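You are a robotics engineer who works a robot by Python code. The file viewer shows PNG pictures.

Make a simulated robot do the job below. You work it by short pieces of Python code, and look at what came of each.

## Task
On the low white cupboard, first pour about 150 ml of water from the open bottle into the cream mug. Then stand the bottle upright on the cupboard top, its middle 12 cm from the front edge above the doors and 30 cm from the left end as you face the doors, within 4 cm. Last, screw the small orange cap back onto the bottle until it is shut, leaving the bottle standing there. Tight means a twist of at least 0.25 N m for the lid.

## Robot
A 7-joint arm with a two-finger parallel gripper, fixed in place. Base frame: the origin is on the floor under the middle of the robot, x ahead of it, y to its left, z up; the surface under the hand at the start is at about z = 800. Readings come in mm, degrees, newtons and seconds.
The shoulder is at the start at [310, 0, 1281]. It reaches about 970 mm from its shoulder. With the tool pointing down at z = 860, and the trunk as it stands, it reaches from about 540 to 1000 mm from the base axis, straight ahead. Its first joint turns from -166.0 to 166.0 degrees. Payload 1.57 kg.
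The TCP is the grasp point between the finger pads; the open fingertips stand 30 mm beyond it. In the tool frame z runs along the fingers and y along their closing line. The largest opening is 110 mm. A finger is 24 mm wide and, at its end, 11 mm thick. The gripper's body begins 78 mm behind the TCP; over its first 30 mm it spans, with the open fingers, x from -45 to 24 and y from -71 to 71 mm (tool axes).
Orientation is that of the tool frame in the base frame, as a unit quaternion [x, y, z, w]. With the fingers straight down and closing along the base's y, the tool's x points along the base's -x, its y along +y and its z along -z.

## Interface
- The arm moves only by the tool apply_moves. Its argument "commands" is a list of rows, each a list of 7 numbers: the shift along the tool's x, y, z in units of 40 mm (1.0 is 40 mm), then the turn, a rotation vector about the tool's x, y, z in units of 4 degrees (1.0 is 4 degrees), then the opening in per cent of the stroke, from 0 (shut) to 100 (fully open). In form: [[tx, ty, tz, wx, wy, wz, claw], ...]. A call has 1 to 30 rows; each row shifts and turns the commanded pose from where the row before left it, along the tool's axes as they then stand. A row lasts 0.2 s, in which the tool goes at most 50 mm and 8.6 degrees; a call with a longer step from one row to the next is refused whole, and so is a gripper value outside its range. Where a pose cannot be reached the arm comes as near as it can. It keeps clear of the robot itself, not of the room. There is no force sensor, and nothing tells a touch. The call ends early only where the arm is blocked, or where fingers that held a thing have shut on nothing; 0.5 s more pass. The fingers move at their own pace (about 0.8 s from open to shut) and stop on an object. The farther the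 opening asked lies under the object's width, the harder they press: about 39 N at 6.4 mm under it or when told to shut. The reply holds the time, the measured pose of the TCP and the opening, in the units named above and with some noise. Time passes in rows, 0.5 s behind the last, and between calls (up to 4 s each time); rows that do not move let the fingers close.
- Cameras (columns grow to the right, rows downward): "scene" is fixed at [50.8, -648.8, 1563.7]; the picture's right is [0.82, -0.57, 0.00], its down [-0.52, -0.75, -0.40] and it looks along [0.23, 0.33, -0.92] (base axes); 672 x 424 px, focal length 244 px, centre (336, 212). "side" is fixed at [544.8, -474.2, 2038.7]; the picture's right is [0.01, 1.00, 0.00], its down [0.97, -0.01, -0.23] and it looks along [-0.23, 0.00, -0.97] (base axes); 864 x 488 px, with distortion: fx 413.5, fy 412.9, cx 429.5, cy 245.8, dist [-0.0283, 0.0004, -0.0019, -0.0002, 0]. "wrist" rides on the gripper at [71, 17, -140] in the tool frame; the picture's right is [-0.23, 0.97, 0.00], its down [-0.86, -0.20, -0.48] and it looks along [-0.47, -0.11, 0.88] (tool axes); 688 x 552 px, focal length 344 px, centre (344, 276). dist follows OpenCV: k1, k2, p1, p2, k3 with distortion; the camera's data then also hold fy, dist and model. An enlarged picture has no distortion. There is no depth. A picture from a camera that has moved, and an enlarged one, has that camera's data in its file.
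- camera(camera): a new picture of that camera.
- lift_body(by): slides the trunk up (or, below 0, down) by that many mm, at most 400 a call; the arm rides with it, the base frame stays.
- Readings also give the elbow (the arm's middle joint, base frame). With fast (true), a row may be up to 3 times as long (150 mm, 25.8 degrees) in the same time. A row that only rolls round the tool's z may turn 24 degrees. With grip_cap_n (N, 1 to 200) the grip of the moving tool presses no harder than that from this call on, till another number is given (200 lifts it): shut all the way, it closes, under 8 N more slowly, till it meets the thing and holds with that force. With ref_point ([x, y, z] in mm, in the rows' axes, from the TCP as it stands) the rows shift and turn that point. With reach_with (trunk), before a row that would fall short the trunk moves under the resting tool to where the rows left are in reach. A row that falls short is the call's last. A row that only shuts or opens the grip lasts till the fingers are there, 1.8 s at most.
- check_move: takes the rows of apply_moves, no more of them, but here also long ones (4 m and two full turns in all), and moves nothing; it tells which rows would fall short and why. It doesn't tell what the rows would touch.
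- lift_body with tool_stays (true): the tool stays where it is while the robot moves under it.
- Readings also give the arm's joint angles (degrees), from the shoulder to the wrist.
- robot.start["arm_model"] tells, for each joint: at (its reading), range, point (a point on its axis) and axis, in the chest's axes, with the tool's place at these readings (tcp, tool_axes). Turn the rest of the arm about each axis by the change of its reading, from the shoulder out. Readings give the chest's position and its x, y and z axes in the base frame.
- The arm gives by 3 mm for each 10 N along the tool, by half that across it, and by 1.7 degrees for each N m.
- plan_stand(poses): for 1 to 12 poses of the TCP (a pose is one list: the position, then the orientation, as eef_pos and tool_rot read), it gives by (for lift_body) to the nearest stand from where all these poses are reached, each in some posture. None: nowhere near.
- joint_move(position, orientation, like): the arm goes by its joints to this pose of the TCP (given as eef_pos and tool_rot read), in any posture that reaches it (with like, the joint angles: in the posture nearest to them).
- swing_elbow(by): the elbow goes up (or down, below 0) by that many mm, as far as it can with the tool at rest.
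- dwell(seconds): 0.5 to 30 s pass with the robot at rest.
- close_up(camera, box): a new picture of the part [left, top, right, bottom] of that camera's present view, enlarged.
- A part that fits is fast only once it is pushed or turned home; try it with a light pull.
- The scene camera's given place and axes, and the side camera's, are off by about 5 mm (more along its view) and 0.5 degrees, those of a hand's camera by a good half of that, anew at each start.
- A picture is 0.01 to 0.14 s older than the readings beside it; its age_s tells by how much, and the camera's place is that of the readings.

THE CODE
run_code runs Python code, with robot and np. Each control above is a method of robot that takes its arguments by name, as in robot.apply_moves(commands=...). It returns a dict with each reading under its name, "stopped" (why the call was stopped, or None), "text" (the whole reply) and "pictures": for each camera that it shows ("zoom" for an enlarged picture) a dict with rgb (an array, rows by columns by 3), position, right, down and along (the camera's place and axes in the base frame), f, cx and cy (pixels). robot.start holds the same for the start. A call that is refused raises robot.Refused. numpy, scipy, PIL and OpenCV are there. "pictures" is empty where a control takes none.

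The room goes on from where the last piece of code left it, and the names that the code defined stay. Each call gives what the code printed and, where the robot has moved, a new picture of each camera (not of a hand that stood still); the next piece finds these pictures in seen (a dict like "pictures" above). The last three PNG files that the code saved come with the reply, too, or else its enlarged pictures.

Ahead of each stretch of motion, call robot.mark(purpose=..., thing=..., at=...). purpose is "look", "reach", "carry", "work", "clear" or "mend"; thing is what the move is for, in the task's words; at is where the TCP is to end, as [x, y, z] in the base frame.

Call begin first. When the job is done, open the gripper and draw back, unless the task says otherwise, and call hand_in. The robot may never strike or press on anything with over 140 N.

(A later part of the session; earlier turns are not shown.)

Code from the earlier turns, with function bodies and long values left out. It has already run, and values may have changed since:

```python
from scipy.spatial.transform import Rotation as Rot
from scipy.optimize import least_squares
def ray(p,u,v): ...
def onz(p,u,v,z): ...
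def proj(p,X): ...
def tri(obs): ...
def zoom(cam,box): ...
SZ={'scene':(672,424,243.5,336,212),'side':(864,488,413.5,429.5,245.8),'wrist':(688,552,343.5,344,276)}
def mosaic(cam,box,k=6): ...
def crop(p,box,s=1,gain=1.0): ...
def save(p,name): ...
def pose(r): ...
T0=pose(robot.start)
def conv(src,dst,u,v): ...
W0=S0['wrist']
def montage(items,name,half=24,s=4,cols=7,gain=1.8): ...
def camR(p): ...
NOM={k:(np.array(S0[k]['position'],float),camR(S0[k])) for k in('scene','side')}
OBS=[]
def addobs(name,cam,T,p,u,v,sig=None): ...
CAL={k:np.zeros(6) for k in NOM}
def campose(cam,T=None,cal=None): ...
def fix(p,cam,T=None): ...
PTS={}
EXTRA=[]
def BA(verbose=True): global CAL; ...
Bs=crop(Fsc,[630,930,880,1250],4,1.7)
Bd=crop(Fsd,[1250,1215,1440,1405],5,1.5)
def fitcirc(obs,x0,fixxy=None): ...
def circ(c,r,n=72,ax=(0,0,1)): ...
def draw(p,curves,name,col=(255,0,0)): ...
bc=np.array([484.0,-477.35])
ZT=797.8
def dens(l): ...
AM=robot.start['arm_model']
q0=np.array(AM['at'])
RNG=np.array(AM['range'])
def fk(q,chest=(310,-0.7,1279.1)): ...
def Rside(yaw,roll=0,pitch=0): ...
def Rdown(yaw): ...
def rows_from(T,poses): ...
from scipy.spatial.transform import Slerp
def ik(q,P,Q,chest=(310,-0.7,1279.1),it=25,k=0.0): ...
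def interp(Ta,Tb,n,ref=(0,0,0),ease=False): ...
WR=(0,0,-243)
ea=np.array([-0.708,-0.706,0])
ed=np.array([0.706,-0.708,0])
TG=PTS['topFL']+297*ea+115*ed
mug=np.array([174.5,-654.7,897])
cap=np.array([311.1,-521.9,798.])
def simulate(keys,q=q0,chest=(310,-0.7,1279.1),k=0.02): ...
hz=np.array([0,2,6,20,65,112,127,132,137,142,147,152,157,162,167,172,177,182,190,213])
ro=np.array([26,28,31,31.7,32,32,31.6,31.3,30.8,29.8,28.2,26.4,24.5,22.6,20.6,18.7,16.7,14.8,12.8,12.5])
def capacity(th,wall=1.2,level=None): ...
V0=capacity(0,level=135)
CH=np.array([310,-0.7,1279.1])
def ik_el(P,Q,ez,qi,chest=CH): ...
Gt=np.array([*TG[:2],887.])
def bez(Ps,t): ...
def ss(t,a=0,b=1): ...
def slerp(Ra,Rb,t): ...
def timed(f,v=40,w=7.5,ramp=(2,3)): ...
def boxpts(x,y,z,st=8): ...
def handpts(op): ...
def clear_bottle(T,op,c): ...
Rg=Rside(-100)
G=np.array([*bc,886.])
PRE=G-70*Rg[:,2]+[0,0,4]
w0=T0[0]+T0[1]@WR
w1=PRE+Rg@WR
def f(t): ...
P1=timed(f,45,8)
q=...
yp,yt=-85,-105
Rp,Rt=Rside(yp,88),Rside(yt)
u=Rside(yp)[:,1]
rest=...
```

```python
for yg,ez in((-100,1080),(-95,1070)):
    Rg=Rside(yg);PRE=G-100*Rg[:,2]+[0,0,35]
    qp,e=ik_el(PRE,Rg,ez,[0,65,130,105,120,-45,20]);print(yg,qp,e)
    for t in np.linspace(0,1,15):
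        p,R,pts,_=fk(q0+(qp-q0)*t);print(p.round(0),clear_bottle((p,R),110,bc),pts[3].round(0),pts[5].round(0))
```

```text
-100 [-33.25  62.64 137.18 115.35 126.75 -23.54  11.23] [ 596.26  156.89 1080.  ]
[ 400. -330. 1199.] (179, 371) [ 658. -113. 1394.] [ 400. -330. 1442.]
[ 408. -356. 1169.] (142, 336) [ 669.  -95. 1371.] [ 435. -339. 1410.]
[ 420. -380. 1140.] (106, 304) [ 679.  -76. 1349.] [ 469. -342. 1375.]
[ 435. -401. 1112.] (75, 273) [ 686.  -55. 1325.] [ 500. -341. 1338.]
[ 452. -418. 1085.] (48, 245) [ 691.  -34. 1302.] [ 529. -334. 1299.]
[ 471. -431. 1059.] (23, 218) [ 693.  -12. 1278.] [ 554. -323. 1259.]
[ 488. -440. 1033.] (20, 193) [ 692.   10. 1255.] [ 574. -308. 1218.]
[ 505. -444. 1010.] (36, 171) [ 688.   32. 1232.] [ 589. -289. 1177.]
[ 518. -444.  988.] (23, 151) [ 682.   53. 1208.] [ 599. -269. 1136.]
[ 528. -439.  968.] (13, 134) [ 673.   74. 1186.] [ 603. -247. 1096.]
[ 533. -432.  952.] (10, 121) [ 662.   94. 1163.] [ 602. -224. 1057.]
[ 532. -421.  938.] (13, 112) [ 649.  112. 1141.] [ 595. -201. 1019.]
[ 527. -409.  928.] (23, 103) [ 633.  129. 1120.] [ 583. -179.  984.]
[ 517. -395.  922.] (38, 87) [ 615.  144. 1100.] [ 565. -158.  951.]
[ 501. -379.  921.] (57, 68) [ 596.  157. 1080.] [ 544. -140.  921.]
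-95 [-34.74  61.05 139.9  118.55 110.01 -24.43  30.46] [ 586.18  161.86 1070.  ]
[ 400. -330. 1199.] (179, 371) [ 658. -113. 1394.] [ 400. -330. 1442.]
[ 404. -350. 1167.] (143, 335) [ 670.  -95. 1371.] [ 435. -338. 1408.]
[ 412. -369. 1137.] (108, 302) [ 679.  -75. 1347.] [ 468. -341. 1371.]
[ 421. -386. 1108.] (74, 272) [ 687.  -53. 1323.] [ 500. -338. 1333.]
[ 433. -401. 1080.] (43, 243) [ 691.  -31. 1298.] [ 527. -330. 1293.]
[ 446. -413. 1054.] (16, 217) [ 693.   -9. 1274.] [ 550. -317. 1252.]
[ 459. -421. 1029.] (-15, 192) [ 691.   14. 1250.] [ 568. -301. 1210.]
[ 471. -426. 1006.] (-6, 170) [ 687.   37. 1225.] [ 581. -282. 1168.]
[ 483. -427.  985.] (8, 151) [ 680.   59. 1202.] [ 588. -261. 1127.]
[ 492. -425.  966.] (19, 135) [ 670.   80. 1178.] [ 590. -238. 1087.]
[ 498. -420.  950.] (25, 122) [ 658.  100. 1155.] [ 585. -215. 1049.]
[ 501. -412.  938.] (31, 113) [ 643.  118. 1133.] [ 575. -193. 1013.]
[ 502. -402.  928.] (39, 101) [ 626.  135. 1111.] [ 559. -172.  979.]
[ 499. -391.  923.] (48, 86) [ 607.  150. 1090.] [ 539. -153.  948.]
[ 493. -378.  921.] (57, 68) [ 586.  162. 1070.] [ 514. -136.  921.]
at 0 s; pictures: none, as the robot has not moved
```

```python
for yg in(-100,-105):
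  for a,h in((140,80),(140,120),(170,100),(120,140)):
    Rg=Rside(yg);PRE=G-a*Rg[:,2]+[0,0,h]
    for ez in(1130,1170):
        qp,e=ik_el(PRE,Rg,ez,[0,65,130,105,120,-45,20])
        cl=min(clear_bottle(fk(q0+(qp-q0)*t)[:2],110,bc)[0] for t in np.linspace(0,1,25))
        q=qp
        for t in np.linspace(0,1,15): q=ik(q,bez([PRE,G-80*Rg[:,2],G],t),Rg,it=6,k=0.02)
        print(yg,a,h,qp.round(0),e.round(0),'clear',cl,'grasp',q.round(0),fk(q)[2][3].round(0))
```

```text
-100 140 80 [-37.  71. 139. 124. 123. -25.  12.] [ 604.  193. 1130.] clear 16 grasp [-20.  52. 128. 103. 121. -20.  17.] [ 588.   67. 1025.]
-100 140 80 [-29.  78. 143. 124. 110. -35.  22.] [ 641.  157. 1170.] clear -12 grasp [-15.  56. 130. 103. 111. -26.  24.] [ 608.   51. 1046.]
-100 140 120 [-42.  71. 133. 129. 127. -17.   6.] [ 589.  215. 1130.] clear 29 grasp [-21.  50. 127. 103. 125. -19.  14.] [ 581.   71. 1019.]
-100 140 120 [-35.  77. 137. 129. 111. -26.  20.] [ 624.  189. 1170.] clear 6 grasp [-17.  54. 129. 103. 114. -23.  21.] [ 601.   58. 1038.]
-100 170 100 [-47.  71. 137. 127. 143. -21.  -6.] [ 570.  238. 1130.] clear 50 grasp [-23.  48. 126. 103. 133. -16.   8.] [ 570.   76. 1010.]
-100 170 100 [-39.  78. 141. 127. 122. -29.  12.] [ 610.  211. 1170.] clear 20 grasp [-19.  52. 128. 103. 120. -21.  18.] [ 590.   65. 1027.]
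-100 120 140 [-39.  71. 130. 131. 114. -14.  18.] [ 600.  200. 1130.] clear 17 grasp [-19.  53. 129. 103. 119. -21.  19.] [ 592.   64. 1029.]
-100 120 140 [-33.  77. 133. 131. 102. -24.  27.] [ 631.  177. 1170.] clear 3 grasp [-16.  56. 130. 103. 111. -25.  23.] [ 607.   52. 1044.]
-105 140 80 [-37.  71. 135. 119. 144. -25. -11.] [ 606.  190. 1130.] clear 16 grasp [-17.  54. 127. 100. 134. -22.   1.] [ 603.   56. 1040.]
-105 140 80 [-30.  78. 139. 119. 125. -33.   5.] [ 640.  159. 1170.] clear 27 grasp [-13.  58. 130. 100. 124. -26.   9.] [ 618.   43. 1057.]
-105 140 120 [-41.  70. 129. 125. 155. -19. -24.] [ 593.  210. 1130.] clear 23 grasp [-18.  53. 126. 100. 139. -21.  -3.] [ 596.   61. 1032.]
-105 140 120 [-35.  77. 133. 125. 132. -25.  -3.] [ 625.  188. 1170.] clear 33 grasp [-15.  56. 128. 100. 129. -24.   5.] [ 610.   50. 1048.]
-105 170 100 [-45.  71. 132. 123. 163. -24. -29.] [ 577.  230. 1130.] clear 30 grasp [-19.  52. 126. 100. 141. -20.  -4.] [ 593.   62. 1030.]
-105 170 100 [-38.  77. 137. 123. 140. -29.  -9.] [ 612.  207. 1170.] clear 29 grasp [-16.  55. 128. 100. 132. -23.   3.] [ 605.   54. 1042.]
-105 120 140 [-39.  70. 126. 127. 150. -15. -21.] [ 602.  197. 1130.] clear 20 grasp [-18.  53. 127. 100. 138. -21.  -2.] [ 597.   60. 1034.]
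-105 120 140 [-33.  77. 130. 127. 125. -21.   1.] [ 631.  177. 1170.] clear 35 grasp [-14.  57. 129. 100. 126. -25.   7.] [ 614.   47. 1052.]
at 0 s; pictures: none, as the robot has not moved
```

```python
def chk(T,ps,g=100): return robot.check_move(commands=rows_from(T,[(p,q,g) for p,q in ps]))['text'][:170]
def roll(T,a): return T[0],T[1]@Rot.from_euler('z',a,degrees=True).as_matrix()
cand={}
for yg in(-95,-100,-105):
  for kind in(0,1):
    Rg=Rside(yg);d=Rg[:,2];PRE=G-75*d+[0,0,6]
    def f(t):
        s=min(1,t/0.85)
        R=slerp(T0[1],Rg,s) if kind==0 else Rside(-180+(yg+180)*min(1,s*1.15),0,90*(1-s))
        return bez([T0[0],T0[0]+[40,-10,-170],PRE-80*d+[0,0,25],PRE],t),R
    P1=timed(f,45,8);cand[yg,kind]=P1
    q=q0;qs=[]
    for T in P1: q=ik(q,*T,k=0.02);qs.append(q)
    print(yg,kind,len(P1),[clear_bottle(T,110,bc)[0] for T in P1],q.round(0),np.max(qs,0).round(0))
    rest=[(G,Rg),(G+[0,0,40],Rg),(mug-130*u+[0,0,25],Rside(yp,30)),(mug-136*u+[0,0,25],Rp),(mug-130*u+[0,0,25],Rside(yp,30)),(Gt,Rt),(Gt-70*Rt[:,2]+[0,0,20],Rt)]
    print('  ',chk(T0,P1+rest));print('   probe',chk(T0,P1+[roll(P1[-1],120),roll(P1[-1],240)]))
```

```text
-95 0 18 [169, 152, 128, 106, 87, 71, 61, 55, 52, 56, 60, 63, 60, 59, 59, 58, 46, 39] [-75.  29. 140. 112.  70.  27.  92.] [ 10. 103. 141. 142. 105.  94.  92.]
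   would fall short: row 21, 22 (row 21: joint 3, 5 at its end (1 is at the shoulder); short by 75.0 mm and 9.0 degrees; another posture of the arm reaches the last pose; wi
   probe would fall short: row 19, 20 (row 19: joint 3, 7 at its end (1 is at the shoulder); short by 2.0 mm and 32.0 degrees; another posture of the arm reaches the last pose; wi
-95 1 20 [169, 153, 130, 109, 91, 77, 67, 58, 55, 56, 59, 63, 64, 64, 65, 67, 63, 57, 46, 39] [-72.  31. 138. 112.  67.  24.  94.] [ 11. 104. 140. 136. 109.  94.  94.]
   would fall short: row 23, 24 (row 23: joint 3, 5 at its end (1 is at the shoulder); short by 73.0 mm and 9.0 degrees; another posture of the arm reaches the last pose; wi
   probe would fall short: row 22 (row 22: joint 5, 7 at its end (1 is at the shoulder); short by 3.0 mm and 53.0 degrees; another posture of the arm reaches the last pose; with r
-100 0 18 [169, 152, 128, 105, 86, 70, 59, 52, 50, 54, 59, 61, 58, 57, 58, 57, 46, 39] [-72.  27. 133. 109.  70.  36.  90.] [ 10. 103. 135. 141. 100.  94.  90.]
   would fall short: row 21, 22 (row 21: joint 3, 5 at its end (1 is at the shoulder); short by 62.0 mm and 9.0 degrees; another posture of the arm reaches the last pose; wi
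   probe would fall short: row 19, 20 (row 19: joint 3, 7 at its end (1 is at the shoulder); short by 1.0 mm and 32.0 degrees; another posture of the arm reaches the last pose; wi
-100 1 19 [169, 151, 127, 105, 86, 73, 62, 54, 53, 55, 59, 62, 62, 63, 65, 62, 57, 46, 39] [-70.  28. 133. 109.  69.  34.  91.] [ 11. 104. 134. 133.  99.  94.  91.]
   would fall short: row 22, 23 (row 22: joint 3, 5 at its end (1 is at the shoulder); short by 62.0 mm and 9.0 degrees; another posture of the arm reaches the last pose; wi
   probe would fall short: row 20, 21 (row 20: joint 3, 7 at its end (1 is at the shoulder); short by 1.0 mm and 32.0 degrees; another posture of the arm reaches the last pose; wi
-105 0 18 [169, 152, 127, 105, 84, 68, 57, 50, 48, 51, 56, 58, 57, 56, 57, 56, 45, 39] [-68.  25. 126. 106.  70.  44.  89.] [ 11. 103. 128. 139.  95.  94.  89.]
   would fall short: row 21, 22 (row 21: joint 3, 5 at its end (1 is at the shoulder); short by 50.0 mm and 8.0 degrees; another posture of the arm reaches the last pose; wi
   probe would fall short: row 19, 20 (row 19: joint 3, 7 at its end (1 is at the shoulder); short by 1.0 mm and 32.0 degrees; another posture of the arm reaches the last pose; wi
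-105 1 19 [169, 151, 126, 104, 85, 71, 60, 52, 51, 53, 57, 59, 60, 61, 63, 61, 56, 45, 39] [-67.  26. 126. 106.  70.  43.  90.] [ 11. 104. 128. 132.  92.  94.  90.]
   would fall short: row 22, 23 (row 22: joint 3, 5 at its end (1 is at the shoulder); short by 54.0 mm and 8.0 degrees; another posture of the arm reaches the last pose; wi
   probe would fall short: row 20, 21 (row 20: joint 3, 7 at its end (1 is at the shoulder); short by 1.0 mm and 31.0 degrees; another posture of the arm reaches the last pose; wi
at 0 s; pictures: scene, wrist, side
```

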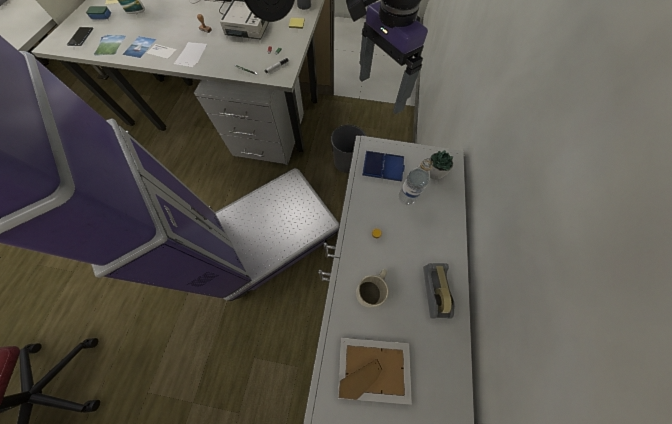

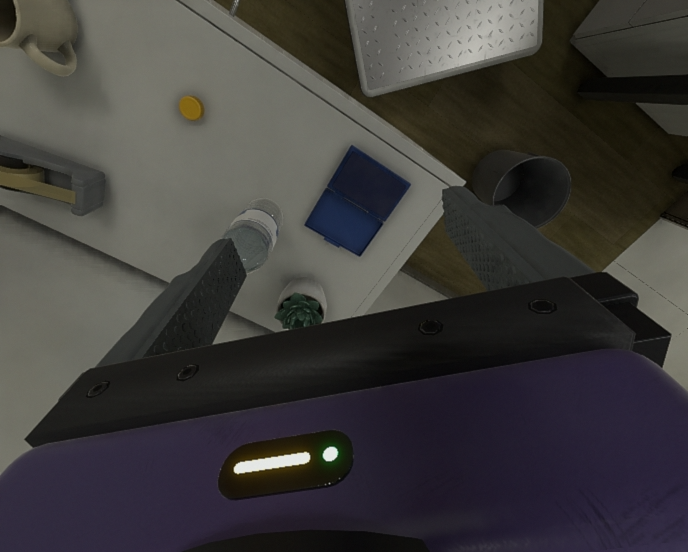

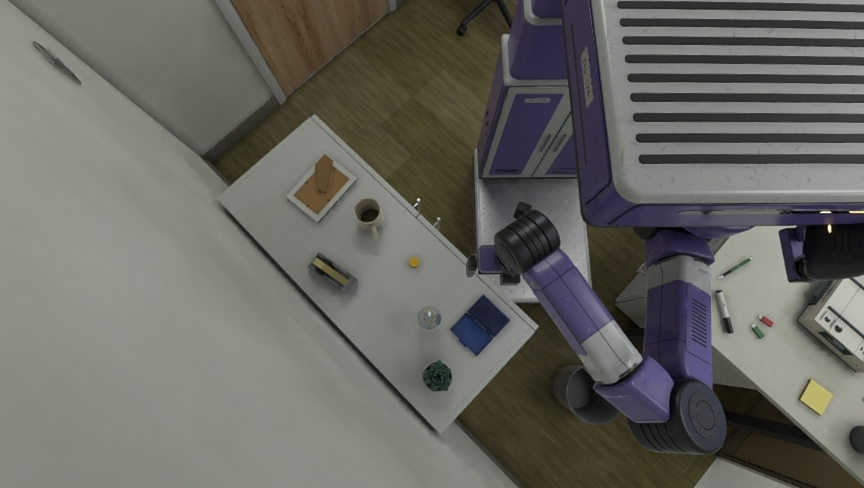

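```python
import time
_P=np.array(AM['point']);_A=np.array(AM['axis']);_A/=np.linalg.norm(_A,axis=1)[:,None]
_K=np.array([[[0,-a[2],a[1]],[a[2],0,-a[0]],[-a[1],a[0],0]] for a in _A]);_K2=_K@_K;_tcp=np.array(AM['tcp']);_ta=np.array(AM['tool_axes']).T;I3=np.eye(3)
def fk(q,chest=CH):
    a=np.radians(q-q0);Rs=I3+np.sin(a)[:,None,None]*_K+(1-np.cos(a))[:,None,None]*_K2
    R=I3;t=np.array(chest,float);pts=np.empty((7,3));axs=np.empty((7,3))
    for i in range(7):
        pts[i]=R@_P[i]+t;axs[i]=R@_A[i];R=R@Rs[i];t=pts[i]-R@_P[i]
    return R@_tcp+t,R@_ta,pts,axs
def step(q,P,Q,it=3,k=0.02,chest=CH):
    for j in range(it):
        p,R,pts,axs=fk(q,chest);E=Q@R.T
        e=np.r_[(P-p)/300,0.5*np.array([E[2,1]-E[1,2],E[0,2]-E[2,0],E[1,0]-E[0,1]])]
        J=np.vstack([np.cross(axs,p-pts).T/300,axs.T]);Ji=J.T@np.linalg.inv(J@J.T+1e-4*np.eye(6))
        m=(q-RNG.mean(1))/(np.diff(RNG).ravel()/2);g=-k*m**7
        q=q+np.degrees(Ji@e+g-Ji@(J@g))
    return q
def track(q,ps,k=0.02,chest=CH):
    out=[]
    for P,Q in ps: q=step(q,P,Q,k=k,chest=chest);out.append(q)
    return np.array(out)
def mk(x):
    yg=x[0];Rg=Rside(yg);d=Rg[:,2];PRE=G-75*d+[0,0,8]
    rv=Rot.from_matrix(T0[1].T@Rg).as_rotvec()
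    def f(t):
        s=min(1,t/x[1])
        return bez([T0[0],T0[0]+x[2:5],PRE-x[5]*d+[x[10],0,x[6]],PRE],t),T0[1]@Rot.from_rotvec(rv*s+np.radians(x[7:10])*4*s*(1-s)).as_matrix()
    return f,Rg
rng=np.random.default_rng(0);res=[];t0=time.time()
lo=np.array([-102,0.5,0,-40,-170,30,20,-15,-15,-15,-10]);hi=np.array([-85,0.9,120,40,-50,70,120,15,15,15,40])
while time.time()-t0<25:
    x=rng.uniform(lo,hi);f,Rg=mk(x);ps=[f(t) for t in np.linspace(0,1,25)[1:]]+[(G,Rg)]
    qs=track(q0,ps)
    if qs[-1,5]>0 or np.minimum(qs-RNG[:,0],RNG[:,1]-qs).min()<2: continue
    cl=min(clear_bottle(T,110,bc)[0] for T in ps[4:-3]);L=sum(np.linalg.norm(a[0]-b[0]) for a,b in zip(ps,ps[1:]))
    res.append((fk(qs[-1])[2][3][2],cl,L,np.abs(np.diff(qs,axis=0)).max(),x,qs[-1]))
print(len(res))
good=sorted([r for r in res if r[1]>=38],key=lambda r:-r[0])
for r in good[:14]: print(np.round(r[:4]),r[4].round(1),r[5].round(0))
```

```text
80
[1009.   45.  389.   23.] [ -93.7    0.8   29.4    1.2 -147.5   40.2   26.    -7.3   -3.   -13.1    8.5] [-22.  48. 129. 106. 103. -21.  38.]
[1006.   43.  394.   17.] [ -94.5    0.9   92.6  -37.3 -114.    41.7   65.6   -0.3   -9.3  -13.2   19.6] [-23.  48. 129. 105. 107. -19.  35.]
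[1000.   46.  388.   30.] [ -93.3    0.8   93.4  -26.1 -147.7   48.2   96.5   -3.3  -11.8   -4.9    4.8] [-24.  47. 129. 106. 105. -18.  38.]
[988.  42. 394.  21.] [ -92.7    0.7  114.7  -33.2 -126.    34.4  116.7   -3.2  -14.3   -4.9   12.7] [-27.  44. 128. 106. 108. -15.  37.]
[983.  46. 409.  23.] [-90.7   0.9 118.3 -39.8 -50.5  60.2  60.    0.9  -8.4  -5.4  12.6] [-28.  43. 129. 107. 101. -16.  45.]
[980.  46. 397.  14.] [-91.6   0.5  86.3 -38.7 -79.   50.5 112.9 -13.   10.2 -13.    7.2] [-29.  42. 128. 107. 107. -14.  40.]
[980.  45. 393.  22.] [-91.2   0.7  38.8  -0.8 -63.6  41.6  68.  -10.9   7.1 -12.7  -2.2] [-29.  42. 129. 107. 105. -14.  42.]
[977.  49. 396.  24.] [-91.3   0.8  59.8 -16.6 -98.8  67.5  49.8 -10.1 -10.   -2.3  10.3] [-30.  41. 128. 107. 108. -13.  40.]
[977.  45. 393.  21.] [ -91.6    0.6   29.2  -35.7 -161.1   66.8   49.8  -12.2    2.8  -15.    39.4] [-31.  41. 128. 107. 110. -13.  38.]
[976.  48. 393.  26.] [ -91.4    0.8   30.2   -1.3 -117.9   63.4   45.4  -12.6  -14.6    4.8   -3.9] [-31.  41. 128. 107. 110. -12.  38.]
[972.  45. 387.  15.] [ -92.1    0.8   53.4   -0.8 -158.3   45.9   75.9   -9.7   -8.2  -15.    13.6] [-32.  40. 128. 106. 118. -11.  31.]
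[972.  47. 388.  15.] [ -91.4    0.8   35.1  -32.1 -103.8   50.5   73.3  -10.5    0.4  -13.8    5.2] [-32.  40. 128. 107. 112. -11.  36.]
[967.  41. 390.  18.] [ -89.1    0.8    1.4    0.3 -147.4   35.6  107.9  -10.2   -2.5    0.6   33.2] [-33.  39. 129. 107. 102. -12.  48.]
[967.  46. 390.  13.] [ -89.2    0.6   76.8  -22.3 -112.1   50.    36.1   -8.    11.7  -11.    -2. ] [-33.  39. 129. 107. 103. -12.  47.]
at 0 s; pictures: none, as the robot has not moved
```

```python
for yg,yp,yt in((-90,-85,-100),(-85,-90,-100),(-80,-85,-100),(-95,-95,-105),(-80,-75,-95)):
  for ez in(1060,1110):
    Rg,Rp,Rt=Rside(yg),Rside(yp,86),Rside(yt);u=Rside(yp)[:,1];PRE=G-80*Rg[:,2]+[0,0,10]
    qp,e=ik_el(PRE,Rg,ez,[0,65,130,105,120,-45,20]);print(yg,yp,yt,ez,qp.round(0))
    simulate([('grasp',(G,Rg),WR),('near',(mug-150*u+[0,0,25],Rside(yp,60)),WR),('pour',(mug-136*u+[0,0,25],Rp),WR),('place',(Gt,Rt),WR),('back',(Gt-70*Rt[:,2]+[0,0,20],Rt),WR)],q=qp,k=0.0)
```

```text
-90 -85 -100 1060 [-27.  59. 143. 116.  94. -35.  46.]
grasp    [-17.  52. 132. 107.  88. -31.  50.] elbow [ 591.   57. 1026.] margin [138.  65.   4.  32.  70.  80. 122.]
near     [ 28.  46. 110.  97.  54. -53. 138.] elbow [ 526. -156. 1004.] margin [136.  73.  16.  40.  79.  62.  34.]
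pour     [ 33.  51. 114.  96.  51. -60. 160.] elbow [ 531. -186. 1029.] margin [131.  73.  33.  50. 110.  55.  12.]
place    [-16.  52. 138. 112.  92. -29.  51.] elbow [ 587.   53. 1021.] margin [133.  72.   9.  35.  72.  57.  16.]
back     [-24.  60. 147. 121.  96. -33.  48.] elbow [ 605.  107. 1061.] margin [140.  64.   0.  26.  68.  82. 121.]
-90 -85 -100 1110 [-12.  68. 149. 116.  85. -53.  46.]
grasp    [ -3.  64. 139. 107.  79. -49.  46.] elbow [ 640.   -7. 1086.] margin [152.  56.  -1.  32.  80.  62. 126.]
near     [ 36.  60. 121.  97.  47. -66. 125.] elbow [ 548. -217. 1072.] margin [128.  61.   9.  40.  87.  49.  47.]
pour     [ 42.  65. 125.  96.  43. -72. 147.] elbow [ 538. -249. 1098.] margin [122.  59.  22.  50. 117.  43.  25.]
place    [  0.  63. 143. 112.  82. -49.  49.] elbow [ 635.  -25. 1079.] margin [124.  60.   4.  35.  82.  44.  29.]
back     [ -7.  69. 152. 121.  87. -52.  49.] elbow [ 652.   26. 1111.] margin [157.  55.  -5.  26.  77.  63. 123.]
-85 -90 -100 1060 [-23.  60. 146. 118.  84. -45.  56.]
grasp    [-13.  54. 135. 108.  78. -41.  57.] elbow [ 600.   40. 1033.] margin [141.  65.   2.  30.  80.  71. 115.]
near     [ 31.  54. 114.  94.  53. -52. 129.] elbow [ 548. -185. 1043.] margin [133.  70.  13.  39.  87.  63.  43.]
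pour     [ 36.  59. 119.  95.  50. -59. 150.] elbow [ 546. -215. 1069.] margin [128.  65.  28.  52. 111.  56.  22.]
place    [ -9.  57. 140. 112.  87. -38.  51.] elbow [ 612.   23. 1045.] margin [130.  66.   7.  35.  77.  57.  25.]
back     [-17.  64. 148. 121.  92. -41.  49.] elbow [ 629.   76. 1082.] margin [147.  60.  -1.  26.  72.  74. 121.]
-85 -90 -100 1110 [ -7.  69. 151. 118.  77. -63.  52.]
grasp    [  2.  65. 142. 108.  71. -59.  51.] elbow [ 642.  -33. 1093.] margin [158.  56.  -4.  30.  87.  52. 120.]
near     [ 40.  67. 126.  94.  46. -65. 115.] elbow [ 552. -245. 1113.] margin [124.  57.   6.  39.  94.  50.  57.]
pour     [ 46.  72. 131.  95.  41. -71. 137.] elbow [ 536. -275. 1138.] margin [118.  52.  16.  52. 118.  44.  35.]
place    [  7.  67. 146. 112.  78. -57.  48.] elbow [ 643.  -61. 1102.] margin [120.  53.   1.  35.  86.  44.  39.]
back     [ -1.  72. 154. 121.  84. -60.  48.] elbow [ 662.  -13. 1130.] margin [158.  52.  -7.  26.  80.  55. 124.]
-80 -85 -100 1060 [-17.  60. 148. 119.  77. -56.  62.]
grasp    [ -8.  55. 137. 110.  71. -51.  61.] elbow [ 608.   16. 1040.] margin [147.  65.  -0.  28.  87.  59. 110.]
near     [ 34.  56. 117.  97.  50. -62. 129.] elbow [ 545. -197. 1050.] margin [130.  68.  11.  38.  94.  53.  43.]
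pour     [ 39.  61. 121.  96.  46. -69. 151.] elbow [ 539. -229. 1076.] margin [125.  63.  26.  50. 115.  46.  21.]
place    [ -4.  60. 142. 112.  85. -43.  50.] elbow [ 625.    1. 1062.] margin [127.  64.   5.  35.  79.  48.  25.]
back     [-12.  66. 150. 121.  90. -46.  49.] elbow [ 641.   53. 1096.] margin [152.  58.  -3.  26.  74.  69. 122.]
-80 -85 -100 1110 [  0.  69. 153. 119.  70. -75.  55.]
grasp    [  7.  67. 144. 110.  64. -70.  53.] elbow [ 642.  -67. 1101.] margin [157.  55.  -6.  28.  94.  40. 117.]
near     [ 44.  70. 130.  97.  39. -76. 115.] elbow [ 539. -266. 1127.] margin [120.  54.   4.  38. 101.  39.  57.]
pour     [ 51.  75. 135.  96.  34. -81. 135.] elbow [ 517. -297. 1153.] margin [113.  49.  12.  50. 125.  34.  37.]
place    [ 13.  70. 149. 112.  75. -64.  46.] elbow [ 645.  -95. 1122.] margin [115.  50.  -2.  35.  89.  35.  40.]
back     [  6.  75. 157. 121.  81. -67.  47.] elbow [ 665.  -50. 1146.] margin [152.  49. -10.  26.  83.  48. 125.]
-95 -95 -105 1060 [-29.  59. 140. 113. 108. -28.  31.]
grasp    [-21.  50. 130. 105. 104. -22.  35.] elbow [ 580.   70. 1018.] margin [135.  65.   8.  34.  56.  87. 137.]
near     [ 44.  10.  48.  92. 158.   9.  74.] elbow [357. -86. 909.] margin [120.  76.  19.  42.   6.  95.  75.]
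pour     [ 44.  10.  50.  92. 172.   9.  86.] elbow [355. -85. 909.] margin [120.  94.  97.  55.  -8. 106.  86.]
place    [-17.  52. 136. 110. 105. -23.  37.] elbow [ 588.   58. 1023.] margin [128.  72.  11.  37.  -1.  92.  72.]
back     [-24.  61. 144. 118. 108. -28.  34.] elbow [ 610.  109. 1069.] margin [140.  63.   3.  29.  56.  87. 135.]
-95 -95 -105 1110 [-16.  68. 146. 113.  95. -44.  37.]
grasp    [ -7.  62. 137. 105.  88. -40.  39.] elbow [ 636.   13. 1079.] margin [148.  56.   2.  34.  70.  71. 133.]
near     [ 33.  59. 117.  92.  55. -49. 120.] elbow [ 557. -204. 1070.] margin [131.  63.  11.  42.  77.  66.  52.]
pour     [ 38.  64. 122.  92.  52. -56. 142.] elbow [ 552. -232. 1095.] margin [126.  60.  25.  55. 109.  59.  30.]
place    [ -3.  62. 141. 110.  91. -40.  42.] elbow [ 634.   -6. 1076.] margin [128.  61.   6.  37.  73.  60.  34.]
back     [-11.  69. 149. 118.  96. -44.  40.] elbow [ 651.   46. 1113.] margin [153.  55.  -2.  29.  68.  71. 130.]
-80 -75 -95 1060 [-17.  60. 148. 119.  77. -56.  62.]
grasp    [ -8.  55. 137. 110.  71. -51.  61.] elbow [ 608.   16. 1040.] margin [147.  65.  -0.  28.  87.  59. 110.]
near     [ 34.  48. 114.  99.  49. -73. 138.] elbow [ 518. -183. 1015.] margin [130.  69.  11.  37.  94.  42.  34.]
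pour     [ 40.  53. 117.  98.  45. -79. 160.] elbow [ 515. -216. 1039.] margin [124.  71.  30.  48. 115.  36.  12.]
place    [ -6.  56. 142. 113.  80. -46.  58.] elbow [ 612.    9. 1045.] margin [127.  68.   5.  34.  84.  38.  16.]
back     [-14.  63. 151. 122.  84. -49.  57.] elbow [ 628.   61. 1076.] margin [150.  61.  -4.  25.  80.  66. 114.]
-80 -75 -95 1110 [  0.  69. 153. 119.  70. -75.  55.]
grasp    [  7.  67. 144. 110.  64. -70.  53.] elbow [ 642.  -67. 1101.] margin [157.  55.  -6.  28.  94.  40. 117.]
near     [ 45.  65. 126.  99.  36. -87. 123.] elbow [ 523. -260. 1096.] margin [119.  58.   4.  37. 102.  28.  49.]
pour     [ 52.  69. 130.  98.  30. -92. 143.] elbow [ 502. -292. 1122.] margin [112.  55.  17.  48. 128.  23.  29.]
place    [ 12.  68. 148. 113.  72. -66.  52.] elbow [ 639.  -88. 1105.] margin [114.  55.  -1.  34.  92.  24.  33.]
back     [  5.  71. 157. 122.  77. -70.  53.] elbow [ 657.  -44. 1125.] margin [153.  53. -10.  25.  87.  45. 119.]
at 0 s; pictures: none, as the robot has not moved
```

```python
yg,yp,yt=-88,-85,-100
Rg=Rside(yg);PRE=G-90*Rg[:,2]+[0,0,25]
qp,e=ik_el(PRE,Rg,1075,[0,65,130,105,120,-45,20]);print(PRE,qp,e)
for M,RM in(([470,-320,1010],Rside(-110,0,55)),([480,-330,1000],Rside(-100,0,50)),([480,-340,990],Rside(-100,0,40)),([470,-330,1000],slerp(T0[1],Rg,0.6)),([485,-320,1000],Rside(-100,0,60))):
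    ps=interp(T0,(np.array(M,float),RM),20);qs=track(q0,ps);qm=qs[-1]
    js=[fk(qm+(qp-qm)*t) for t in np.linspace(0,1,9)]
    print(M,qm.round(0),qs.max(0).round(0),fk(qm)[2][3].round(0),[clear_bottle(j[:2],110,bc)[0] for j in js],[j[0].round(0) for j in js[::2]],chk(T0,ps))
```

```text
[ 480.86 -387.4   911.  ] [-25.67  62.27 145.11 119.81  87.47 -40.16  51.82] [ 610.18  120.11 1075.  ]
[470, -320, 1010] [-25.  71.  97. 145. 113.  67. -10.] [ 10. 104.  97. 145. 113.  93.  32.] [ 650.  119. 1151.] [99, 61, 46, 41, 31, 12, -9, 8, 49] [array([ 470., -320., 1010.]), array([ 408., -363.,  997.]), array([ 394., -396.,  991.]), array([ 425., -410.,  965.]), array([ 481., -387.,  911.])] every row is in reach
[480, -330, 1000] [-29.  65. 101. 147. 125.  67. -18.] [ 10. 104. 101. 147. 125.  93.  32.] [ 628.  134. 1113.] [102, 60, 43, 44, 40, 23, -2, 6, 49] [array([ 480., -330., 1000.]), array([ 406., -367.,  988.]), array([ 383., -394.,  988.]), array([ 414., -408.,  966.]), array([ 481., -387.,  911.])] every row is in reach
[480, -340, 990] [-39.  55. 107. 146. 129.  60.  -6.] [ 10. 103. 107. 146. 129.  93.  32.] [ 571.  166. 1054.] [90, 49, 32, 34, 31, 17, -2, 10, 49] [array([ 480., -340.,  990.]), array([ 411., -376.,  989.]), array([ 390., -398.,  988.]), array([ 418., -406.,  964.]), array([ 481., -387.,  911.])] every row is in reach
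[470, -330, 1000] [-46.  53. 107. 142. 110.  54.  41.] [ 10. 103. 107. 145. 110.  93.  41.] [ 541.  191. 1042.] [71, 44, 28, 17, 9, 5, 5, 19, 49] [array([ 470., -330., 1000.]), array([ 432., -374., 1002.]), array([ 423., -399.,  991.]), array([ 442., -406.,  958.]), array([ 481., -387.,  911.])] every row is in reach
[485, -320, 1000] [-22.  74.  98. 145. 118.  71. -25.] [ 10. 104.  98. 145. 118.  93.  32.] [ 663.   99. 1172.] [116, 69, 46, 43, 36, 19, -6, 6, 49] [array([ 485., -320., 1000.]), array([ 410., -357.,  979.]), array([ 386., -390.,  977.]), array([ 417., -408.,  960.]), array([ 481., -387.,  911.])] every row is in reach
at 0 s; pictures: scene, wrist, side
```

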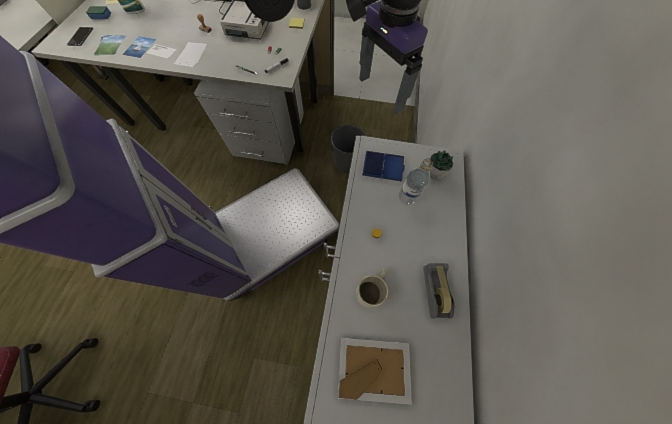

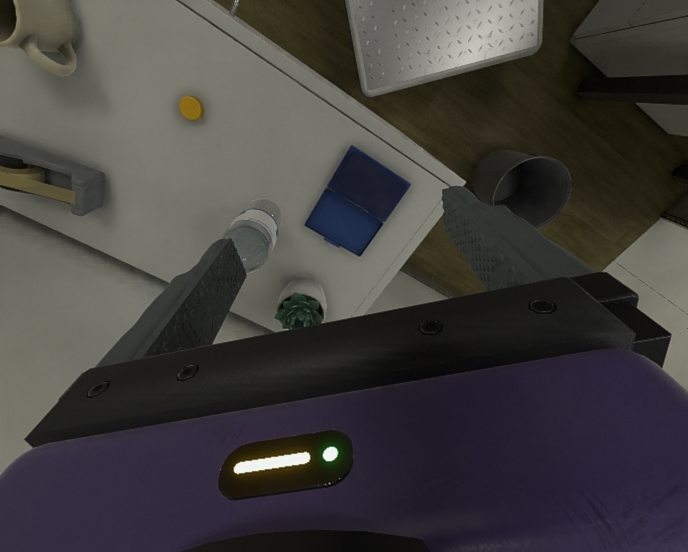

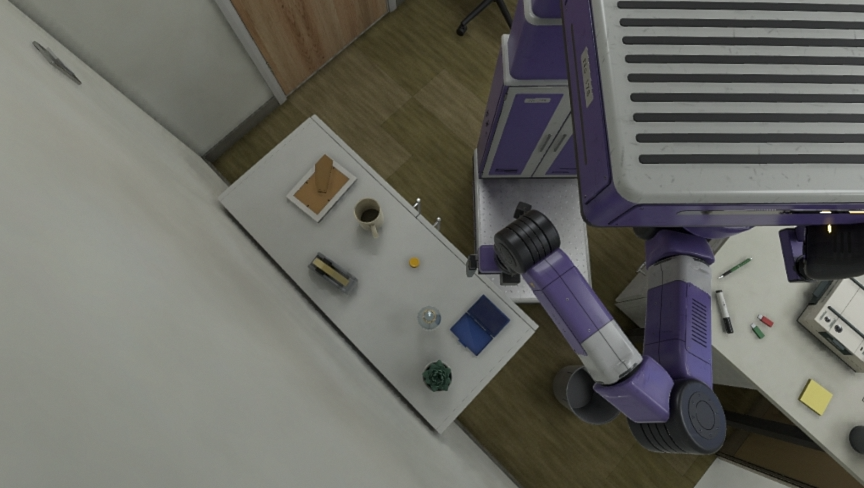

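```python
def plen(ps): return sum(np.linalg.norm(a[0]-b[0]) for a,b in zip(ps,ps[1:]))
def rlen(ps): return sum(np.degrees(np.arccos(np.clip((np.trace(a[1].T@b[1])-1)/2,-1,1))) for a,b in zip(ps,ps[1:]))
HP=np.vstack([boxpts((-12,12),(55,69),(-78,30),12),boxpts((-12,12),(-69,-55),(-78,30),12)])
def clr(T,c=bc):
    X=HP@T[1].T+T[0];h=X[:,2]-ZT;d=np.linalg.norm(X[:,:2]-c[:2],axis=1)-np.maximum(np.interp(h,hz,ro),17)
    return float(np.where(h>216,np.hypot(np.maximum(d,0),h-216),d).min())
d=Rg[:,2];res=[];t0=time.time()
while time.time()-t0<25:
    qv=rng.uniform([-50,62,120,110,70,-50,0],[-15,90,145,140,130,-10,60])
    Tv=fk(qv)[:2]
    if np.linalg.norm(Tv[0]-(G-120*d+[0,0,90]))>130: continue
    js=[fk(q0+(qv-q0)*t)[:2] for t in np.linspace(0,1,16)]
    c1=min(clr(T) for T in js)
    if c1<50: continue
    ps=[(bez([Tv[0],G-100*d+[0,0,10],G],t),slerp(Tv[1],Rg,min(1,t/0.7))) for t in np.linspace(0,1,14)]
    qs=track(qv,ps,k=0)
    c2=min(clr(T) for T in ps)
    if c2<20 or qs[:,2].max()>147 or qs[-1,5]>-38: continue
    res.append((plen(js+ps),rlen(js+ps),c1,c2,fk(qs[-1])[2][3][2],qv,Tv,qs[-1]))
print(len(res))
res.sort(key=lambda r:r[0]+2*r[1])
for r in res[:12]: print(np.round(r[:5]),r[5].round(0),r[6][0].round(0),r[6][1][:,2].round(2),r[7].round(0))
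```

```text
105
[ 482.  130.   62.   23. 1041.] [-19.  88. 127. 136.  80. -26.  45.] [ 461. -407. 1085.] [-0.3  -0.95 -0.04] [-13.  55. 135. 108.  82. -38.  53.]
[ 483.  129.   57.   23. 1043.] [-19.  90. 123. 135.  77. -21.  35.] [ 475. -414. 1088.] [-0.31 -0.94 -0.1 ] [-12.  56. 135. 108.  81. -39.  52.]
[ 480.  135.   53.   20. 1050.] [-17.  82. 136. 139.  82. -35.  52.] [ 414. -388. 1064.] [-0.29 -0.96  0.05] [-11.  57. 136. 108.  80. -41.  52.]
[ 448.  151.   61.   21. 1060.] [-18.  90. 138. 137.  74. -11.  23.] [ 414. -332.  961.] [-0.45 -0.8  -0.4 ] [ -8.  59. 137. 108.  79. -44.  51.]
[ 484.  136.   54.   22. 1043.] [-19.  80. 134. 135.  90. -36.  47.] [ 445. -398. 1072.] [-0.26 -0.96  0.12] [-12.  56. 135. 108.  81. -39.  52.]
[ 463.  147.   52.   22. 1066.] [-18.  89. 143. 140.  76. -32.  30.] [ 426. -345.  999.] [-0.3  -0.93 -0.2 ] [ -7.  60. 137. 108.  78. -46.  51.]
[ 469.  144.   61.   21. 1046.] [-17.  87. 142. 135.  72. -14.  35.] [ 403. -329.  937.] [-0.45 -0.8  -0.4 ] [-11.  56. 135. 108.  81. -40.  52.]
[ 492.  135.   54.   22. 1049.] [-19.  82. 133. 135.  87. -36.  42.] [ 451. -399. 1076.] [-0.24 -0.96  0.1 ] [-11.  57. 135. 108.  81. -41.  52.]
[ 486.  138.   55.   22. 1052.] [-19.  88. 131. 139.  83. -31.  29.] [ 438. -390. 1092.] [-0.32 -0.95  0.01] [-10.  57. 136. 108.  80. -42.  52.]
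[ 493.  136.   67.   21. 1060.] [-17.  86. 142. 140.  92. -41.  53.] [ 410. -358. 1064.] [-0.31 -0.95  0.08] [ -8.  59. 137. 108.  79. -44.  51.]
[ 465.  150.   55.   20. 1048.] [-18.  88. 140. 140.  92. -31.  14.] [ 401. -352. 1042.] [-0.4  -0.91 -0.06] [-11.  57. 135. 108.  81. -41.  52.]
[ 458.  154.   59.   20. 1053.] [-18.  86. 143. 136.  83. -20.  18.] [ 399. -335.  961.] [-0.43 -0.85 -0.29] [-10.  58. 136. 108.  80. -42.  52.]
at 0 s; pictures: none, as the robot has not moved
```

```python
qv=np.array([-20,88,130,138,81,-29,46.]);Tv=fk(qv)[:2]
js=[fk(q0+(qv-q0)*t)[:2] for t in np.linspace(0,1,16)];c1=min(clear_bottle(T,110,bc)[0] for T in js)
print(Tv,c1)
assert c1>50
robot.mark(purpose='reach',thing='open bottle',at=[float(x) for x in G])
r=robot.joint_move(position=[float(x) for x in Tv[0]],orientation=[float(x) for x in Rot.from_matrix(Tv[1]).as_quat()],like=[float(x) for x in qv])
print(r['text']);T1=pose(r)
```

```text
(array([ 455.41, -392.52, 1080.78]), array([[-0.14, -0.95, -0.29],
       [ 0.02,  0.29, -0.96],
       [ 0.99, -0.14, -0.02]])) 58
time_s: 3.7
eef_pos: [455.6, -393.3, 1080.6]
tool_rot: [-0.384, 0.604, -0.454, -0.53]
opening: 110.3
joint angles: [-21.2, 86.2, 129.0, 138.0, 80.9, -26.7, 47.1]
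elbow: [674.5, 111.9, 1231.0]
trunk travel left (down, up): [-456.0, 154.0]
chest position: [310.9, 0.2, 1280.3]
chest axes: [[1.0, 0.0001, -0.0006], [-0.0001, 1.0, -0.0001], [0.0006, 0.0001, 1.0]]
at 4 s; pictures: scene, wrist, side
```

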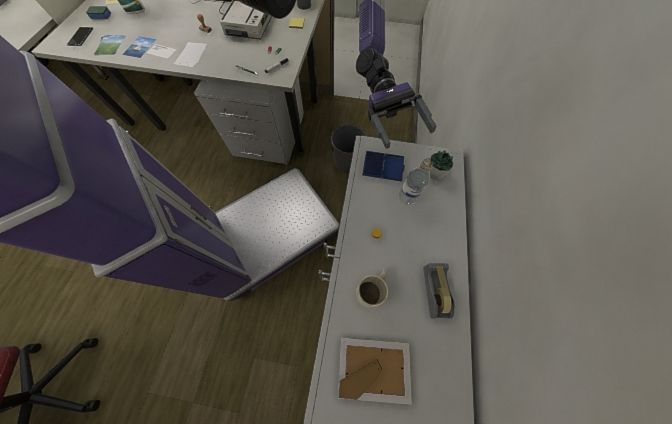

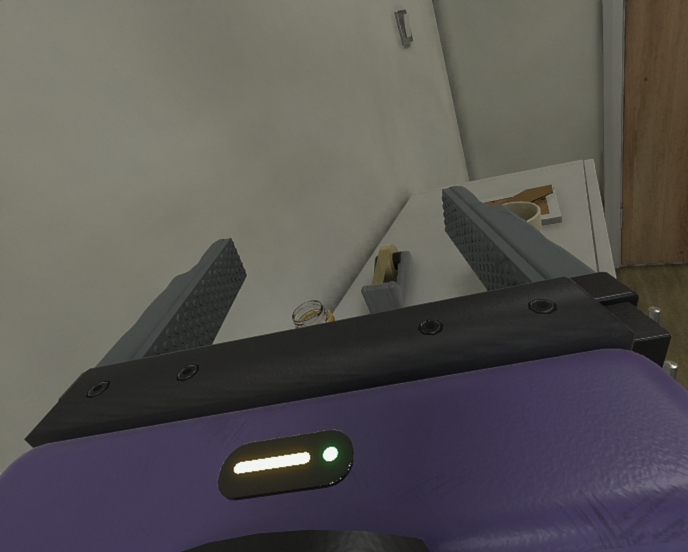

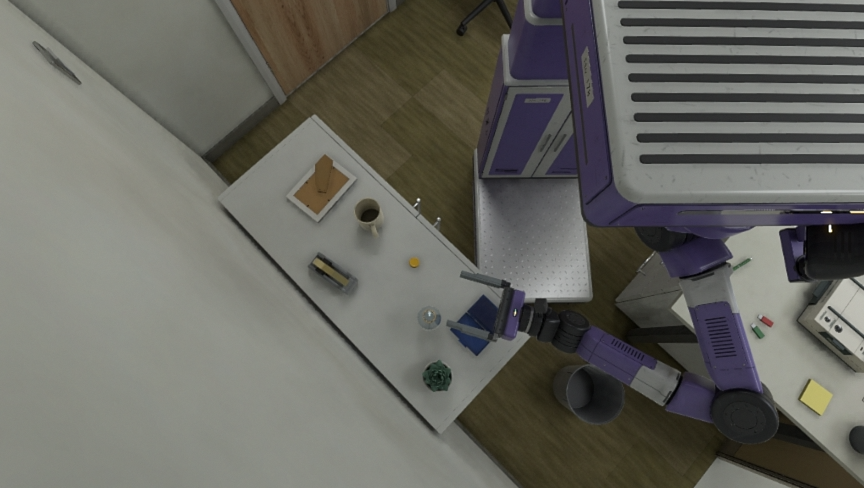

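```python
LOG=[r]
W1=seen['wrist'];print(T1[1].T@(W1['position']-T1[0]),np.degrees(Rot.from_matrix(NOM['wrist'][1].T@T1[1].T@camR(W1)).as_rotvec()))
def full(cam,T): 
    W,H,f,cx,cy=SZ[cam];return fix({'f':f,'cx':cx,'cy':cy},cam,T)
def look(cam,T,X,k=6):
    W,H,f,cx,cy=SZ[cam];u,v=proj(full(cam,T),X)[0];w,h=W/k,H/k
    l,t=min(max(u-w/2,0),W-w),min(max(v-h/2,0),H-h)
    return fix(zoom(cam,[float(l),float(t),float(l+w),float(t+h)]),cam,T)
def predict(lst,T):
    out=[]
    for cam,n in lst:
        X=T[0]+T[1]@PTS[n] if n.startswith('T_') else PTS[n]
        p=look(cam,T,X);out.append((n,p,*proj(p,X)[0]))
    return out
PTS['mouth']=np.array([484.07,-477.28,1010.95])
L1=[(c,n) for c in('scene','side') for n in('T_s1','T_s2','T_s3','T_s4','T_led')]+[('wrist',n) for n in('tp1','tp2','st1','h1','h2')]
it1=predict(L1,T1);montage(it1,'a.png',half=32,s=4,cols=5,gain=2.2)
Zm=look('wrist',T1,PTS['mouth']);draw(Zm,[circ(PTS['mouth'],12.4),circ([*bc,998.4],16)],'b.png')
```

```text
[  70.66   17.22 -142.8 ] [ 0.1  -0.06  0.12]
at 4 s; pictures: a.png, b.png
```

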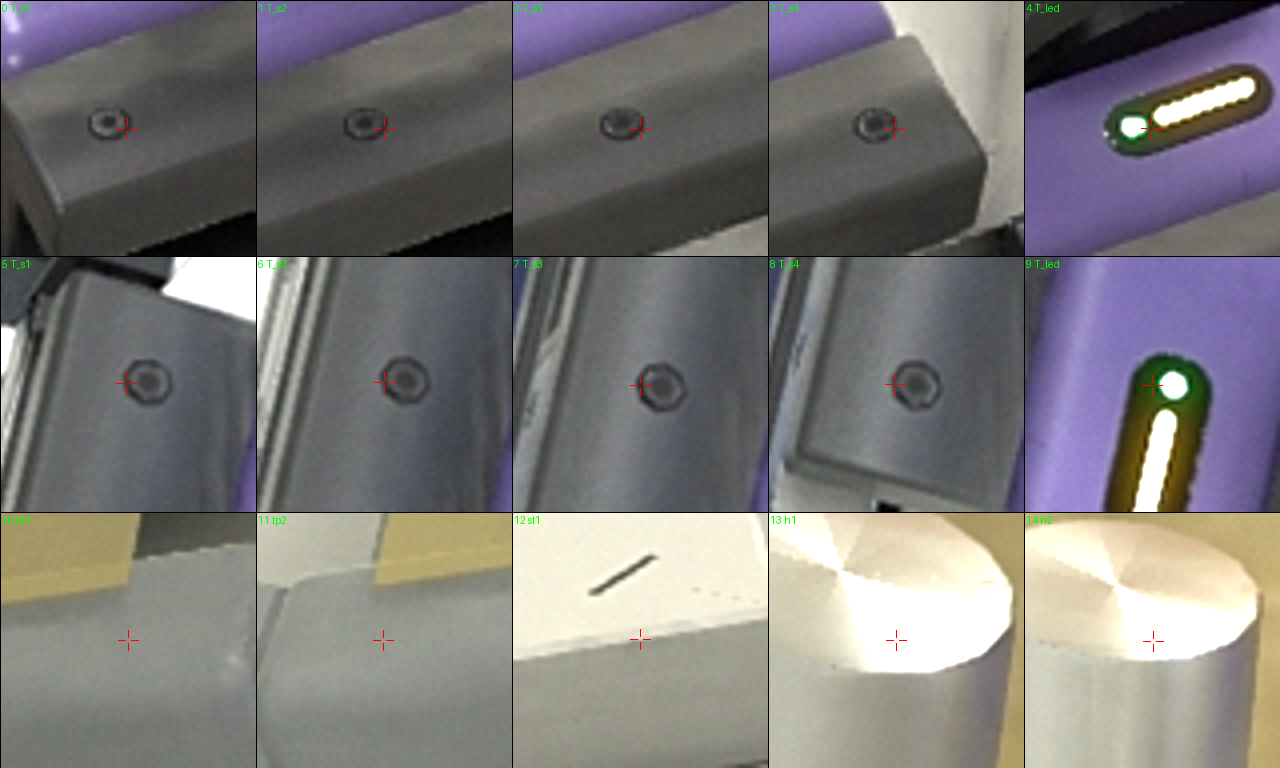

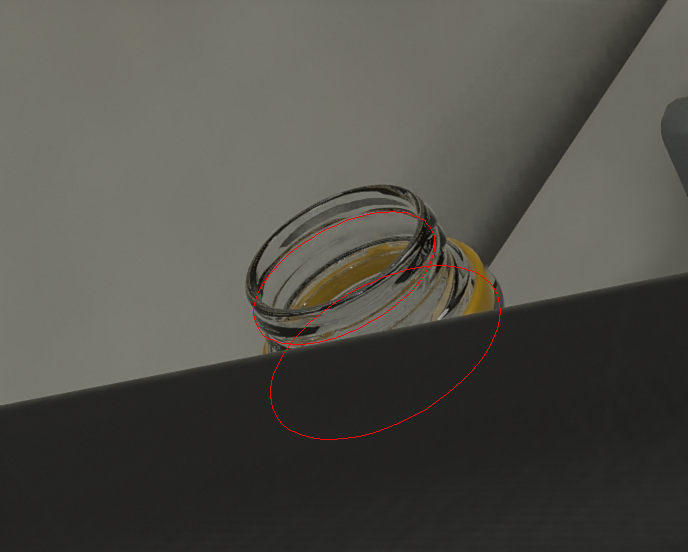

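```python
MNT=np.array([71,17,-140.])
def bestpose(r,W,cmd=None):
    p,R=pose(r);Rw=camR(W)@NOM['wrist'][1].T;R=slerp(R,Rw,0.5)
    ps=[p,W['position']-R@MNT]+([cmd] if cmd is not None else [])
    return [np.mean(ps,0),R]
TT0=bestpose(robot.start,W0,np.array([399.6,-330.5,1198.8]));TT1=bestpose(r,W1,Tv[0])
OBS=[(n,c,TT0,x,y,s) for n,c,T,x,y,s in OBS]
STOPS=[(TT0,(TT0[0].copy(),TT0[1].copy())),(TT1,(TT1[0].copy(),TT1[1].copy()))]
def addm(L,it,T,xy,half=32,s=4,cols=5):
    w=2*half*s
    for i,((cam,n),(_,p,u,v),c) in enumerate(zip(L,it,xy)):
        if c: addobs(n,cam,T,p,int(round(u))-half+(c[0]-(i%cols)*w)/s,int(round(v))-half+(c[1]-(i//cols)*w)/s)
addm(L1,it1,TT1,[(108,122),(364,122),(620,123),(874,124),(1133,126),(148,381),(406,380),(661,386),(916,385),(1172,384),(130,572),(376,574),(622,575),(840,570),(1117,585)])
addobs('mouth','wrist',TT1,Zm,338,251);addobs('mouth','scene',TT0,Bs,794,181);addobs('mouth','side',TT0,Bd,472,412)
def BA(verbose=True):
    global CAL
    names=sorted({o[0] for o in OBS});ns=len(STOPS);o0=18+6*ns
    def un(z): return {k:z[6*i:6*i+6] for i,k in enumerate(('scene','side','wrist'))},{n:z[o0+3*i:o0+3+3*i] for i,n in enumerate(names)},z[18:o0].reshape(-1,6)
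    def tp(D): return {id(T):(T_[0]+d[:3],T_[1]@Rot.from_rotvec(np.radians(d[3:])).as_matrix()) for (T,T_),d in zip(STOPS,D)}
    def res(z):
        cal,P,D=un(z);r=[];cache={};TS=tp(D)
        for n,c,T,x,y,s in OBS:
            key=(c,id(T));T=TS[id(T)]
            if key not in cache: cache[key]=campose(c,T,cal)
            o,R=cache[key];X=T[0]+T[1]@P[n] if n.startswith('T_') else P[n]
            q=R.T@(X-o);r+=[(q[0]/q[2]-x)/s,(q[1]/q[2]-y)/s]
        for k in cal: r+=list(cal[k]/(np.array([4,4,6,.35,.35,.35])*(0.7 if k=='wrist' else 1)))
        r+=list((D/[.7,.7,.7,.1,.1,.1]).ravel())
        a,b,c,d=[P['T_s%d'%i] for i in(1,2,3,4)]
        r+=[v/0.1 for v in(a[1]+d[1],b[1]+c[1],a[0]-b[0],a[0]-c[0],a[0]-d[0],a[2]-b[2],a[2]-c[2],a[2]-d[2])]
        f1,f2,f3,f4=[P['T_f%d'%i] for i in(1,2,3,4)]
        r+=[v/0.6 for v in(f1[1]-55,f2[1]-55,f3[1]+55,f4[1]+55,f1[0]+f2[0],f3[0]+f4[0],f1[0]-f3[0],f1[2]-f3[2],f2[2]-f4[2])]+[(f[2]-29.5)/1.2 for f in(f1,f2,f3,f4)]
        r+=[v/0.4 for v in(P['seamF'][2]-P['seamB'][2],P['seamF'][2]-P['topFL'][2],P['st1'][2]-P['st2'][2],P['st1'][2]-P['st3'][2],P['h1'][2]-P['h2'][2])]
        for e in EXTRA: r+=list(e(P))
        return np.array(r)
    z=np.concatenate([CAL[k] for k in('scene','side','wrist')]+[np.zeros(6*ns)]+[PTS[n] for n in names])
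    s=least_squares(res,z,loss='soft_l1',f_scale=2,max_nfev=40)
    CAL,P,D=un(s.x);PTS.update(P);TS=tp(D)
    for T,_ in STOPS: T[:]=TS[id(T)]
    sd=np.sqrt(np.diag(np.linalg.pinv(s.jac.T@s.jac)));cs,ps,_=un(sd)
    for k in CAL: print(k,CAL[k],cs[k])
    print(D)
    for n in names:
        if verbose is True or n in verbose: print(n,P[n],ps[n],[round(float(np.hypot(*s.fun[2*i:2*i+2])),1) for i,o in enumerate(OBS) if o[0]==n])
BA()
```

```text
scene [ 0.46  0.52 -1.96 -0.13  0.52 -0.24] [1.39 2.12 2.49 0.15 0.11 0.1 ]
side [ 0.66  0.76  0.63 -0.17 -0.27 -0.09] [2.09 2.38 3.77 0.13 0.12 0.1 ]
wrist [ 4.11  5.45  3.27 -0.2   0.02  0.16] [0.25 0.55 0.88 0.12 0.09 0.11]
[[ 0.45 -0.23  0.32 -0.01  0.02  0.05]
 [-0.47  0.24 -0.32  0.03 -0.04 -0.01]]
T_f1 [10.61 55.   29.05] [0.48 0.47 0.7 ] [2.0, 1.5]
T_f2 [-10.83  54.95  29.36] [0.52 0.46 0.7 ] [0.5, 0.4]
T_f3 [ 10.84 -55.15  29.17] [0.52 0.5  0.76] [0.7]
T_f4 [-10.76 -55.14  29.37] [0.61 0.5  0.75] [0.3]
T_led [  24.13    6.5  -110.51] [0.62 0.2  0.8 ] [0.3, 0.1, 0.2, 0.2]
T_s1 [ 22.81  45.68 -86.73] [0.53 0.28 0.75] [0.3, 0.3, 0.2, 0.3]
T_s2 [ 22.83  25.01 -86.72] [0.53 0.2  0.75] [0.3, 0.3, 0.3, 0.3]
T_s3 [ 22.8  -25.   -86.74] [0.54 0.2  0.75] [0.3, 0.5, 0.1, 0.2]
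T_s4 [ 22.8  -45.68 -86.72] [0.54 0.28 0.75] [0.2, 0.0, 0.2, 0.3]
cap [ 310.69 -522.74  813.28] [1.03 1.31 2.12] [0.5, 0.5, 0.3]
doorFL [ 503.64 -156.23  798.22] [1.26 1.49 2.71] [0.8, 0.3, 0.4]
h1 [ 159.11 -446.55  756.24] [1.47 1.3  2.19] [0.3, 0.5, 0.1]
h2 [  93.46 -512.14  756.2 ] [1.71 1.5  2.2 ] [0.1, 0.1, 0.2]
ink1 [ 485.26 -241.2   808.04] [1.14 1.2  2.5 ] [0.2, 0.5, 0.2]
ink2 [ 409.45 -317.26  807.52] [1.01 1.08 2.38] [0.8, 0.8, 1.0]
ink3 [ 586.82 -342.71  809.8 ] [1.34 1.04 2.42] [0.7, 0.4, 0.6]
ink4 [ 510.75 -419.14  809.58] [1.1  1.06 2.27] [0.2, 0.6, 0.5]
mouth [ 483.62 -478.46 1012.19] [0.76 1.02 1.01] [0.2, 0.6, 0.6]
seamB [ 787.83 -462.14  799.82] [2.02 1.27 2.42] [0.3, 0.3]
seamF [ 507.69 -180.86  799.79] [1.23 1.44 2.41] [0.6, 0.5]
st1 [  40.8  -716.75  815.19] [1.9  2.08 2.24] [0.7, 0.8, 0.4]
st2 [ 171.37 -822.93  815.21] [1.52 2.4  2.26] [0.3, 0.5]
st3 [  96.76 -914.86  815.22] [1.8  2.82 2.27] [0.2, 0.4]
topFL [ 518.99 -169.25  799.79] [1.26 1.47 2.41] [0.4, 0.4]
tp1 [ 373.49 -707.65  858.28] [0.96 1.84 1.71] [0.3, 0.8, 0.0, 0.9]
tp2 [ 388.67 -717.95  858.42] [0.96 1.88 1.72] [0.5, 0.6, 0.4, 0.2]
at 4 s; pictures: none, as the robot has not moved
```

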